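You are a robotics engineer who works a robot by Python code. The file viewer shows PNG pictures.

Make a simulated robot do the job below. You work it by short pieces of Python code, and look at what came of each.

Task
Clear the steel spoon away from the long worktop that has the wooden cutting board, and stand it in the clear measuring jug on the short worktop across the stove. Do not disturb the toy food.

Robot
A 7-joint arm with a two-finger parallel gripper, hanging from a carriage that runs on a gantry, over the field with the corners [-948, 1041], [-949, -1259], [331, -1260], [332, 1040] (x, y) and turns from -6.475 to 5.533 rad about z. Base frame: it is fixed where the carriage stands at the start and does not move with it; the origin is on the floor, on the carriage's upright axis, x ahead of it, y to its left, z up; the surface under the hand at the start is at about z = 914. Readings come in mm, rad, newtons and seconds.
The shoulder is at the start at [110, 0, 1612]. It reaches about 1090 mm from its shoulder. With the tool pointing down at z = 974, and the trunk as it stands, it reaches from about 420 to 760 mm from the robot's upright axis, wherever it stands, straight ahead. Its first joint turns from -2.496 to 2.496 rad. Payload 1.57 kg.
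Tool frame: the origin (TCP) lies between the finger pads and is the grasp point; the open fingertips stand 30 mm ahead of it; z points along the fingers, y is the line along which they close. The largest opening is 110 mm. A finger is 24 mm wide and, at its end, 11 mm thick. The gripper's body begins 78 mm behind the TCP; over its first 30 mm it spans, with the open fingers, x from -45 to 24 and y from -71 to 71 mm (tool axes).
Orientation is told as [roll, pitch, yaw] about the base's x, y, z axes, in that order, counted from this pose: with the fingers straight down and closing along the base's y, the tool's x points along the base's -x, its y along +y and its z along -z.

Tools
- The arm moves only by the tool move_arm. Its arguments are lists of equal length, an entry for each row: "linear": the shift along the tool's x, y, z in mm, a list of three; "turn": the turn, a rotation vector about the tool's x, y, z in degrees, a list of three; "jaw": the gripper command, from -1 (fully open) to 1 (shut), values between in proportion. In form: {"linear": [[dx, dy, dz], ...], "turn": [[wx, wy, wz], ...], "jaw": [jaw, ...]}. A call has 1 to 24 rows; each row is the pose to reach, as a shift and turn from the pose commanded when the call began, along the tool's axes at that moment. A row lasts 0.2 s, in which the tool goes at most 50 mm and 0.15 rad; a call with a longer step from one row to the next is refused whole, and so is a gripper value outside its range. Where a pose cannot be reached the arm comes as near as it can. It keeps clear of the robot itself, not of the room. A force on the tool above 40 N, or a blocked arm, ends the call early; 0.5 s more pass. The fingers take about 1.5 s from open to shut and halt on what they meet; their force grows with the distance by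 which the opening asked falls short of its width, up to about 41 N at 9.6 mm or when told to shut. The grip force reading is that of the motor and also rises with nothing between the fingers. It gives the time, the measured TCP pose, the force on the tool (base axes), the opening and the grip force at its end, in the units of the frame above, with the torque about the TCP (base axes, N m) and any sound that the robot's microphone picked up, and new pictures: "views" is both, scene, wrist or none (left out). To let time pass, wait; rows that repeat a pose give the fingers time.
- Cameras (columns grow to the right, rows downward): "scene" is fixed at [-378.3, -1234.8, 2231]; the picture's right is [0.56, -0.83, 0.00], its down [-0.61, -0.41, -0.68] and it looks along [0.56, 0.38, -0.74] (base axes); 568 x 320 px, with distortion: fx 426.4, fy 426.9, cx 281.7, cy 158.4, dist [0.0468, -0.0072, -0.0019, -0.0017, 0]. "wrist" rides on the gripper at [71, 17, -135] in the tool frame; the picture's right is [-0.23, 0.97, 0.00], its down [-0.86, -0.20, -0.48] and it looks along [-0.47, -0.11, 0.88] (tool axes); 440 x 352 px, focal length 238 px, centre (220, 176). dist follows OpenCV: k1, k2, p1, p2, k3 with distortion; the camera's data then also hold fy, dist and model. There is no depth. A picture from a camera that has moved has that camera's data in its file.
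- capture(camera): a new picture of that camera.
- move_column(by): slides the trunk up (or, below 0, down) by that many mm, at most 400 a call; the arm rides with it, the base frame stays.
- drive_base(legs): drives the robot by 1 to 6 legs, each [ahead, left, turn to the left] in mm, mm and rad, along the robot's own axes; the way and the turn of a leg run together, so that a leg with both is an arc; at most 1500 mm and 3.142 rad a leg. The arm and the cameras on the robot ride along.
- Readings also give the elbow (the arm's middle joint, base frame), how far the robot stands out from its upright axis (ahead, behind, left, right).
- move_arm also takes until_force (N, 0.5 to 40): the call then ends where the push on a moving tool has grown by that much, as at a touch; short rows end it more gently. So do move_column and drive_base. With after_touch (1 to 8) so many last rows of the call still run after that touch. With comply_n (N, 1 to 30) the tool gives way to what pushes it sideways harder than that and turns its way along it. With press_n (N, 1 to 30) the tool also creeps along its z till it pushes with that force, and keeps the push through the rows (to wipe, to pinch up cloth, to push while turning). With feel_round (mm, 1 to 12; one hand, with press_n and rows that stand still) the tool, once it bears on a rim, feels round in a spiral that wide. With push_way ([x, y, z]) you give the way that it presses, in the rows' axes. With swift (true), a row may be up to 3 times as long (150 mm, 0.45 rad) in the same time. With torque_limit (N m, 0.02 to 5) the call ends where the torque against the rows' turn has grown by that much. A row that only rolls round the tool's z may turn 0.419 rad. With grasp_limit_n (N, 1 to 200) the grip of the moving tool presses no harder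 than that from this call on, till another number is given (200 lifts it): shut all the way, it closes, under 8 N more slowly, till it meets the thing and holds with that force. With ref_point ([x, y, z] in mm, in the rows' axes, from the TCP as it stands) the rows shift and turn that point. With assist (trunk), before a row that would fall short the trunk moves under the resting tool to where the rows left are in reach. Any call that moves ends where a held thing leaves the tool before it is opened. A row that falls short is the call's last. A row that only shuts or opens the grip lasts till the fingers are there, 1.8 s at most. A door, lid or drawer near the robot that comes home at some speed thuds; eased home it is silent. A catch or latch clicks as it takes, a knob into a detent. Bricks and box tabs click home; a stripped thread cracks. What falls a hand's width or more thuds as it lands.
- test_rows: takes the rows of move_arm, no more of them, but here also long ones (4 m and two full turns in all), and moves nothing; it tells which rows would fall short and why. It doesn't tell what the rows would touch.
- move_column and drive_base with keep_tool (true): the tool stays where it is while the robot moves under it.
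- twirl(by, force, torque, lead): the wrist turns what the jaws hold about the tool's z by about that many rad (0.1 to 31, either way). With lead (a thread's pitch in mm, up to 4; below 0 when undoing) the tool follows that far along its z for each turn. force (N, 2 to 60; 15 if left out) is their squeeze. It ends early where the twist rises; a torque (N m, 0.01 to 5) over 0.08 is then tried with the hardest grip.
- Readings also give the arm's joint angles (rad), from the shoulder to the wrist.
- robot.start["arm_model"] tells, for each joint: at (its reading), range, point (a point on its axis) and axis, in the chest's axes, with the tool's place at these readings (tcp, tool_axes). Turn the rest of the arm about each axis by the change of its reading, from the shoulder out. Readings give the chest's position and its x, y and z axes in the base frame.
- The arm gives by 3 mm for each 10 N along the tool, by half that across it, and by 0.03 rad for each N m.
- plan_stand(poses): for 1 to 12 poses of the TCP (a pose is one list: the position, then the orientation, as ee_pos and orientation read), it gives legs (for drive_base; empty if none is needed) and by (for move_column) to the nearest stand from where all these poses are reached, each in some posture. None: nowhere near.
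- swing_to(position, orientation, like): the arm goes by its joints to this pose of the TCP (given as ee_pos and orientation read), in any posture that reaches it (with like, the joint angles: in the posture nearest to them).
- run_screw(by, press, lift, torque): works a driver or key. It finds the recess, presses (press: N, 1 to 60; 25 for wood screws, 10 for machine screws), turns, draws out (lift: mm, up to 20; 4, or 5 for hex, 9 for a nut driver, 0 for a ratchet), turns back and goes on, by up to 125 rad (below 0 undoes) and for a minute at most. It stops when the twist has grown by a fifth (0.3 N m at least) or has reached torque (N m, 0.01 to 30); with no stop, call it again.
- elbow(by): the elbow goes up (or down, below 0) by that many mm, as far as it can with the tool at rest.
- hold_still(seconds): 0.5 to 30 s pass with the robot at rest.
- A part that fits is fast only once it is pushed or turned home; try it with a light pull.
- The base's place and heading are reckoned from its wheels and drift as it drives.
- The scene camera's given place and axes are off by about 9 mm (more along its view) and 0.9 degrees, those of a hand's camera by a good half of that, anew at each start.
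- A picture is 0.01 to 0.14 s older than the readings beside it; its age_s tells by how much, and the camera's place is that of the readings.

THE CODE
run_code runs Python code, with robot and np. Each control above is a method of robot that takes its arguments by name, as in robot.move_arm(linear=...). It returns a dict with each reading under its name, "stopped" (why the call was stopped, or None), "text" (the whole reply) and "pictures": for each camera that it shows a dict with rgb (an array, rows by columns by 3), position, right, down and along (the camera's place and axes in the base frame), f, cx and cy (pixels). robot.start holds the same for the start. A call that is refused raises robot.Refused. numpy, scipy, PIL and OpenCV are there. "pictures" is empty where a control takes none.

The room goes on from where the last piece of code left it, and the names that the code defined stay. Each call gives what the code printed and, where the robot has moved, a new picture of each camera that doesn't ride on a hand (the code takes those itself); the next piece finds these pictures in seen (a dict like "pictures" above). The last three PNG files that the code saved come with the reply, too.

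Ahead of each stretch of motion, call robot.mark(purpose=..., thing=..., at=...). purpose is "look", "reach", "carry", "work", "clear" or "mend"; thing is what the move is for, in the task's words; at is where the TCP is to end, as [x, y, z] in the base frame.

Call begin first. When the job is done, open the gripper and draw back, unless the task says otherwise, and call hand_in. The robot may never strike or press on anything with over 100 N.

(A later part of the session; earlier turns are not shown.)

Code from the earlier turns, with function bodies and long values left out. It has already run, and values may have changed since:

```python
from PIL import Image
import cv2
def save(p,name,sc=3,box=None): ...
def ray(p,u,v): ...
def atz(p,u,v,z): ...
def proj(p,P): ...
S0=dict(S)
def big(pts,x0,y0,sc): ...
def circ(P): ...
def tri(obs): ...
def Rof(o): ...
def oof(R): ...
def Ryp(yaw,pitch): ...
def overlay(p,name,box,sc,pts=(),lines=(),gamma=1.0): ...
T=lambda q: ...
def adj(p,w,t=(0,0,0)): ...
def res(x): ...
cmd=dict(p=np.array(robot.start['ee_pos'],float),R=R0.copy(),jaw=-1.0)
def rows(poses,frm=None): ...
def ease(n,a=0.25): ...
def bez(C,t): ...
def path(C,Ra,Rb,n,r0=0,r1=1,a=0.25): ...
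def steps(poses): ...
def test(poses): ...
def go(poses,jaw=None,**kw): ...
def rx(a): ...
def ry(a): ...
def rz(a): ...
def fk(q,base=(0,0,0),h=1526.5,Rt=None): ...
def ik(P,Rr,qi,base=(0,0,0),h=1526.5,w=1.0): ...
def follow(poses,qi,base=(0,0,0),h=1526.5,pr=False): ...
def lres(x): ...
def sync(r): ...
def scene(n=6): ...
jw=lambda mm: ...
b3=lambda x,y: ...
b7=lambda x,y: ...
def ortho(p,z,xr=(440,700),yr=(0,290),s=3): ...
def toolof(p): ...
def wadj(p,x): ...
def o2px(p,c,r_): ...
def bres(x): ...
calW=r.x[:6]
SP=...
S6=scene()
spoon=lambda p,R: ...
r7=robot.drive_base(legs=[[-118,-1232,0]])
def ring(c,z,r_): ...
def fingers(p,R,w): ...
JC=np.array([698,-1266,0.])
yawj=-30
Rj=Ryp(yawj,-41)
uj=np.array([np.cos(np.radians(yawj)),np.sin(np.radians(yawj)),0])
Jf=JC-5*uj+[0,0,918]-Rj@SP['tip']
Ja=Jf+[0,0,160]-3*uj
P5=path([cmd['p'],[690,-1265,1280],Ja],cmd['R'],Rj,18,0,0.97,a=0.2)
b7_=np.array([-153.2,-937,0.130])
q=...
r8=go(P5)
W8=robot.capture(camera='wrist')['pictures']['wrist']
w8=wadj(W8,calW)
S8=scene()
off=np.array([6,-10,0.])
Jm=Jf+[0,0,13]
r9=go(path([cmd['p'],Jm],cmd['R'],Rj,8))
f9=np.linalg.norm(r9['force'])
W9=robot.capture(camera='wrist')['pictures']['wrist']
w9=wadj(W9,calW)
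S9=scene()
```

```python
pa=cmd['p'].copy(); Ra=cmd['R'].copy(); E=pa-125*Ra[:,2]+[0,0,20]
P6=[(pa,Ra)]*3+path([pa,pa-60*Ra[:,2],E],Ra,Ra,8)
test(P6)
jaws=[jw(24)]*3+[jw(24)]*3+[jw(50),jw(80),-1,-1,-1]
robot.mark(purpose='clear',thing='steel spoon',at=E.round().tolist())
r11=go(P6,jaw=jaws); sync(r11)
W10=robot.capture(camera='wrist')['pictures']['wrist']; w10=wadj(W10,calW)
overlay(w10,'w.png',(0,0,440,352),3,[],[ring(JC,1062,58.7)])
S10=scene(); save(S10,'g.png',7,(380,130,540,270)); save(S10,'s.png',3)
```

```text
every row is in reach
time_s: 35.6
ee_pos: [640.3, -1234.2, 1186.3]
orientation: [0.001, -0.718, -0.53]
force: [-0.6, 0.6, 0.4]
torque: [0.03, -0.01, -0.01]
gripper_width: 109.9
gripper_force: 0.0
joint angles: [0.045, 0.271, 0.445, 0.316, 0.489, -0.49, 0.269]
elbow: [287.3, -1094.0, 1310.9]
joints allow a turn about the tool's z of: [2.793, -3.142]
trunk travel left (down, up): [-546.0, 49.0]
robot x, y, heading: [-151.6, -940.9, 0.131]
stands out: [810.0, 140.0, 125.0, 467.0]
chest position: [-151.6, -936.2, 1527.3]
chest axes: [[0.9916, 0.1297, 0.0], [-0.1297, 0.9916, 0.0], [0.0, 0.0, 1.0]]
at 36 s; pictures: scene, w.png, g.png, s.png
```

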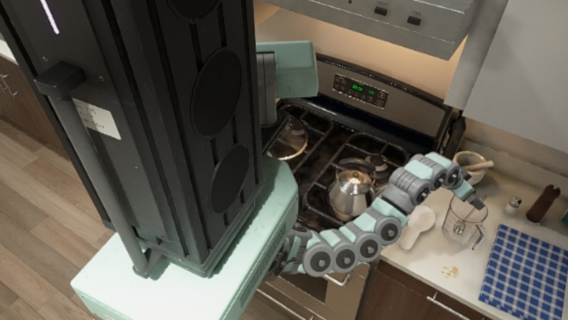

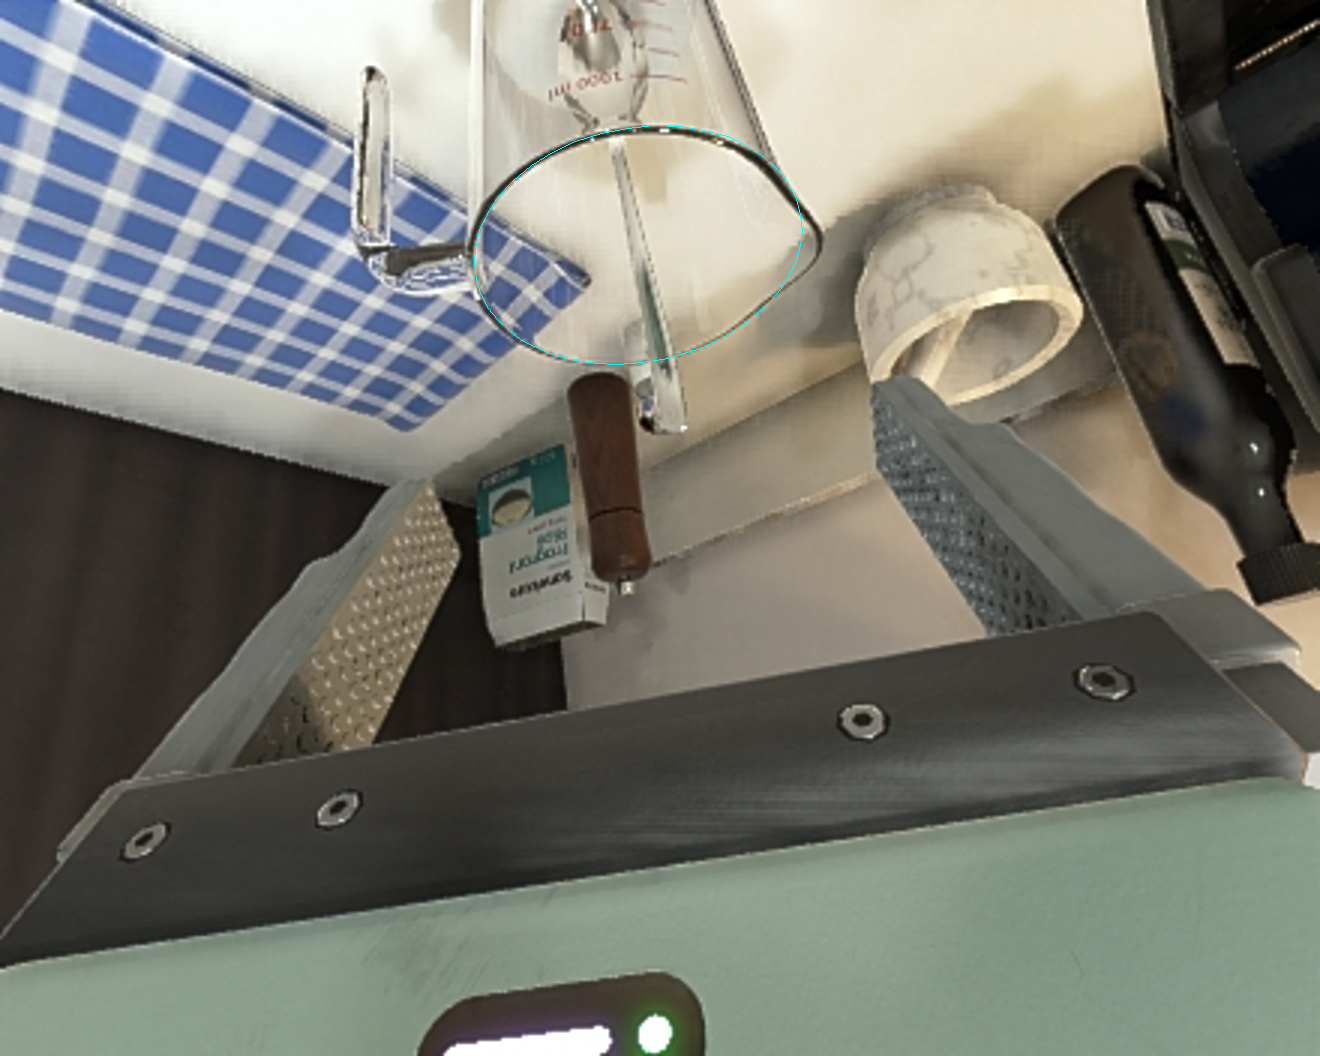

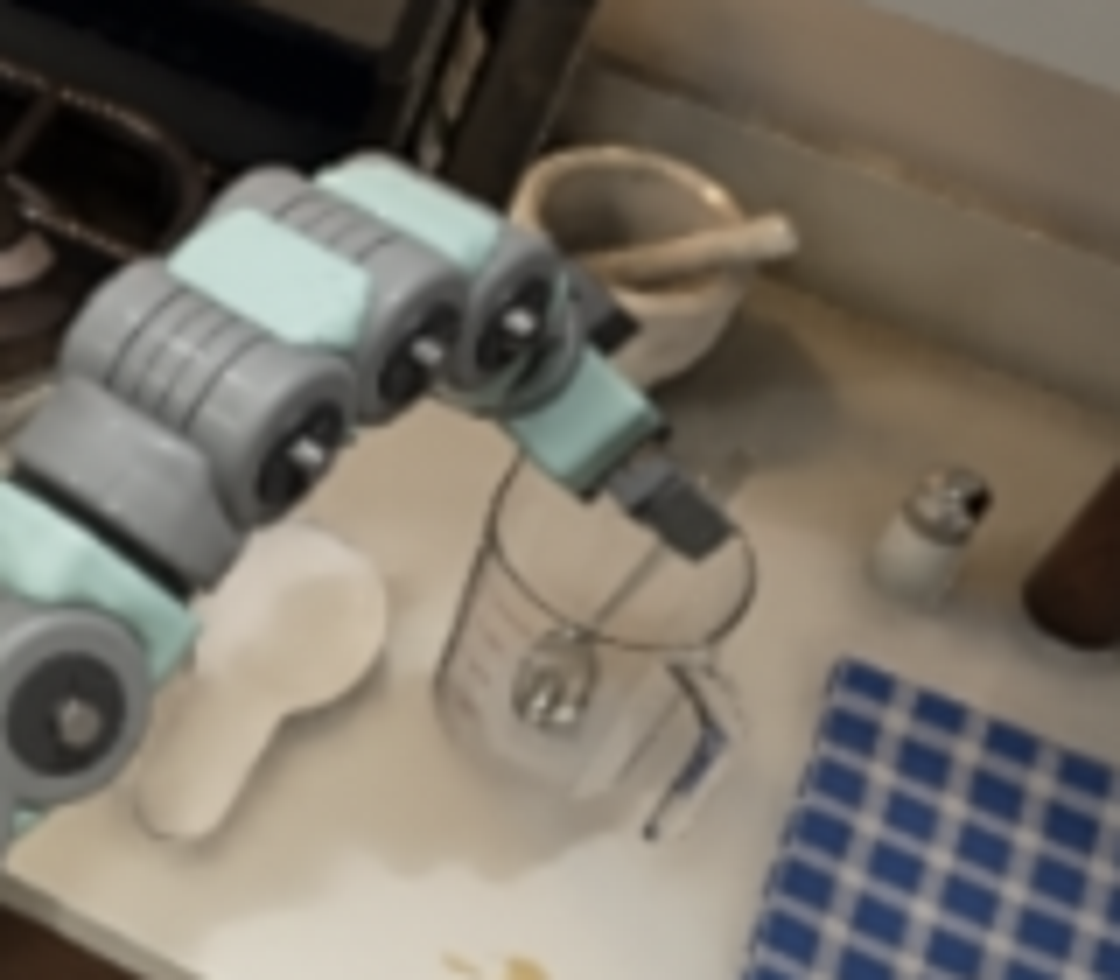

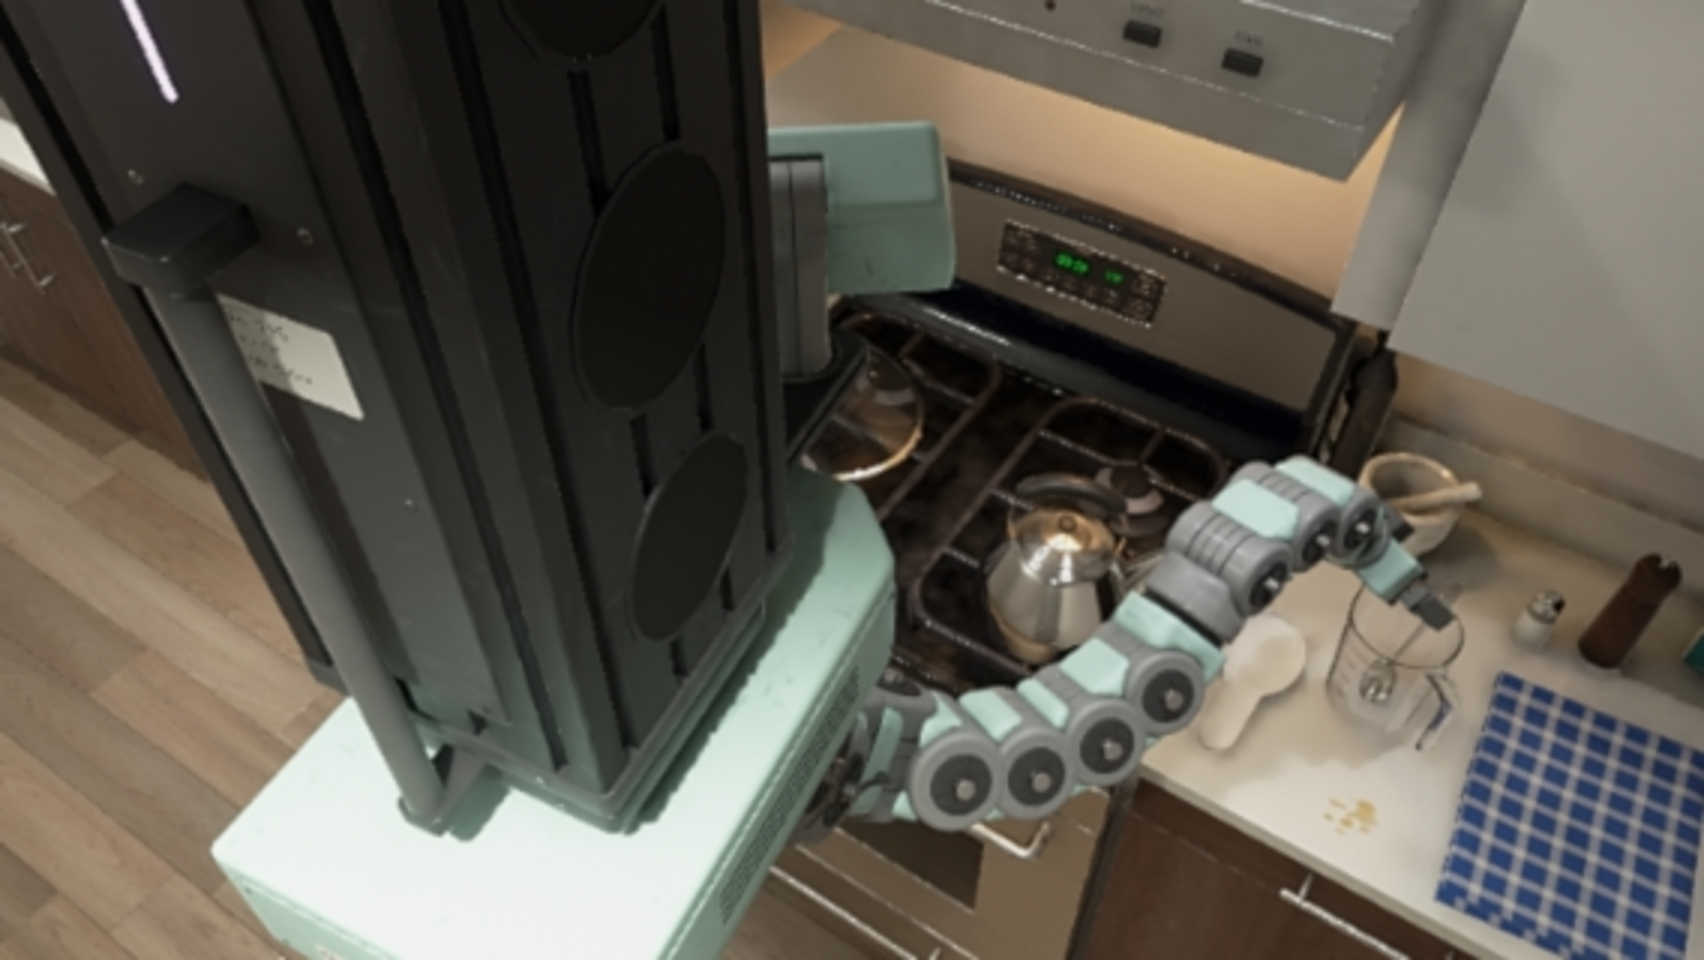

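```python
W11=robot.capture(camera='wrist')['pictures']['wrist']
Image.fromarray(np.hstack([cv2.resize(a['rgb'][0:160,140:290],None,fx=5,fy=5,interpolation=cv2.INTER_CUBIC) for a in (W10,W11)])).save('w.png')
Image.fromarray(np.vstack([cv2.resize(a['rgb'][80:165,110:315],None,fx=6,fy=6,interpolation=cv2.INTER_CUBIC) for a in (S0,S6)])).save('sp.png')
```

```text
at 36 s; pictures: w.png, sp.png
```

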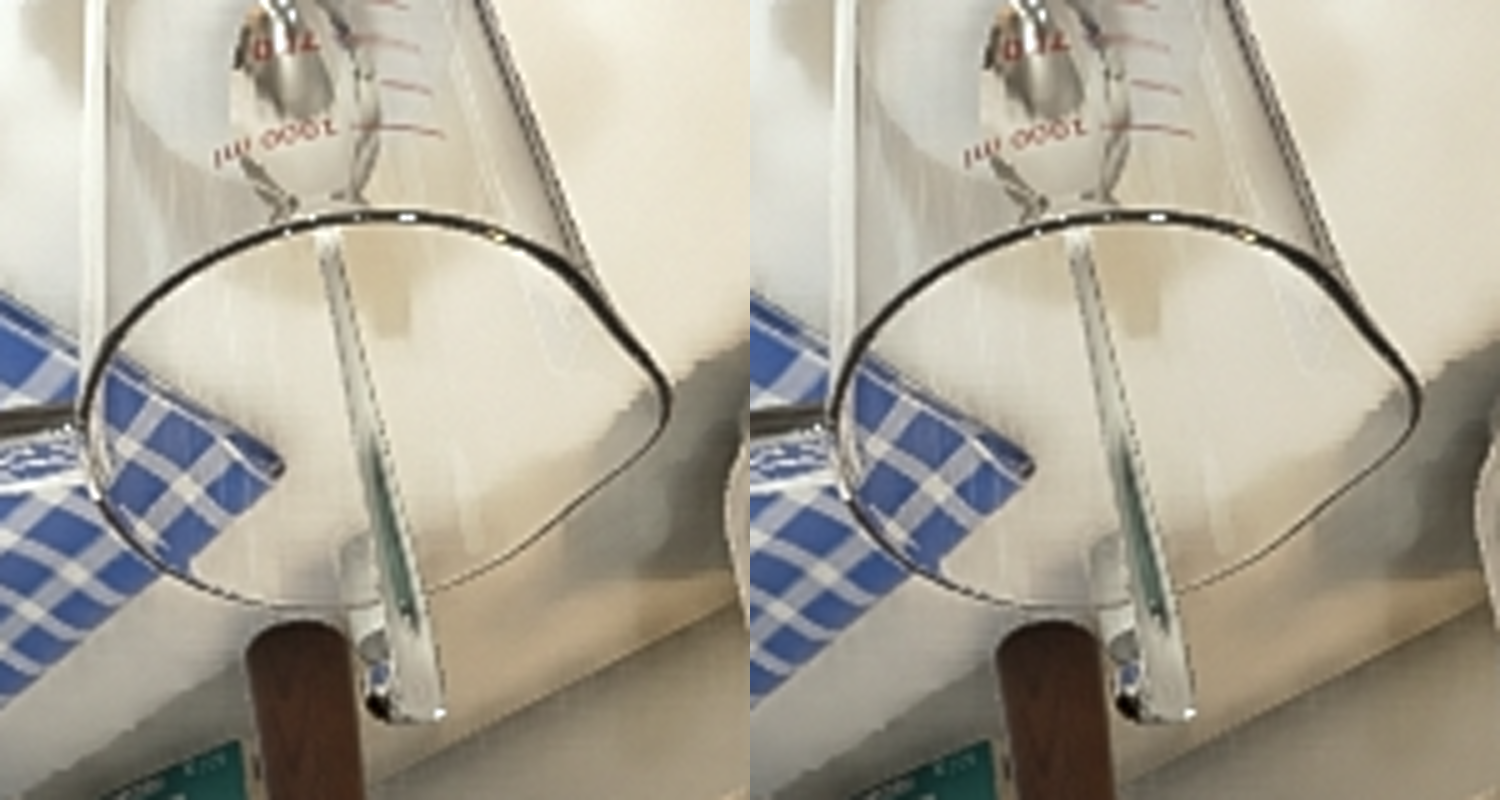

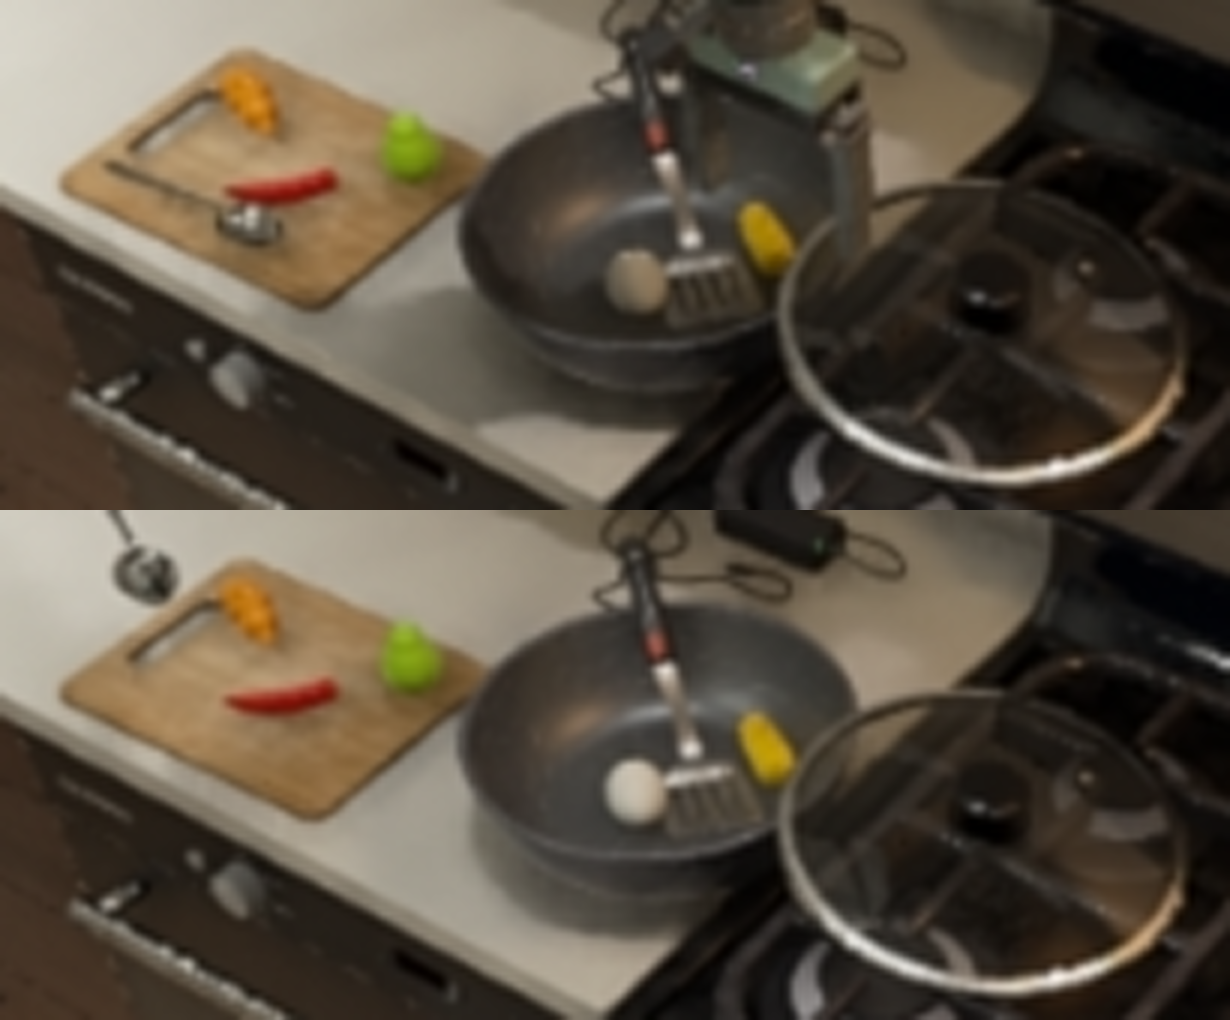

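Request:
hand_in()

```text
Handed in.
```

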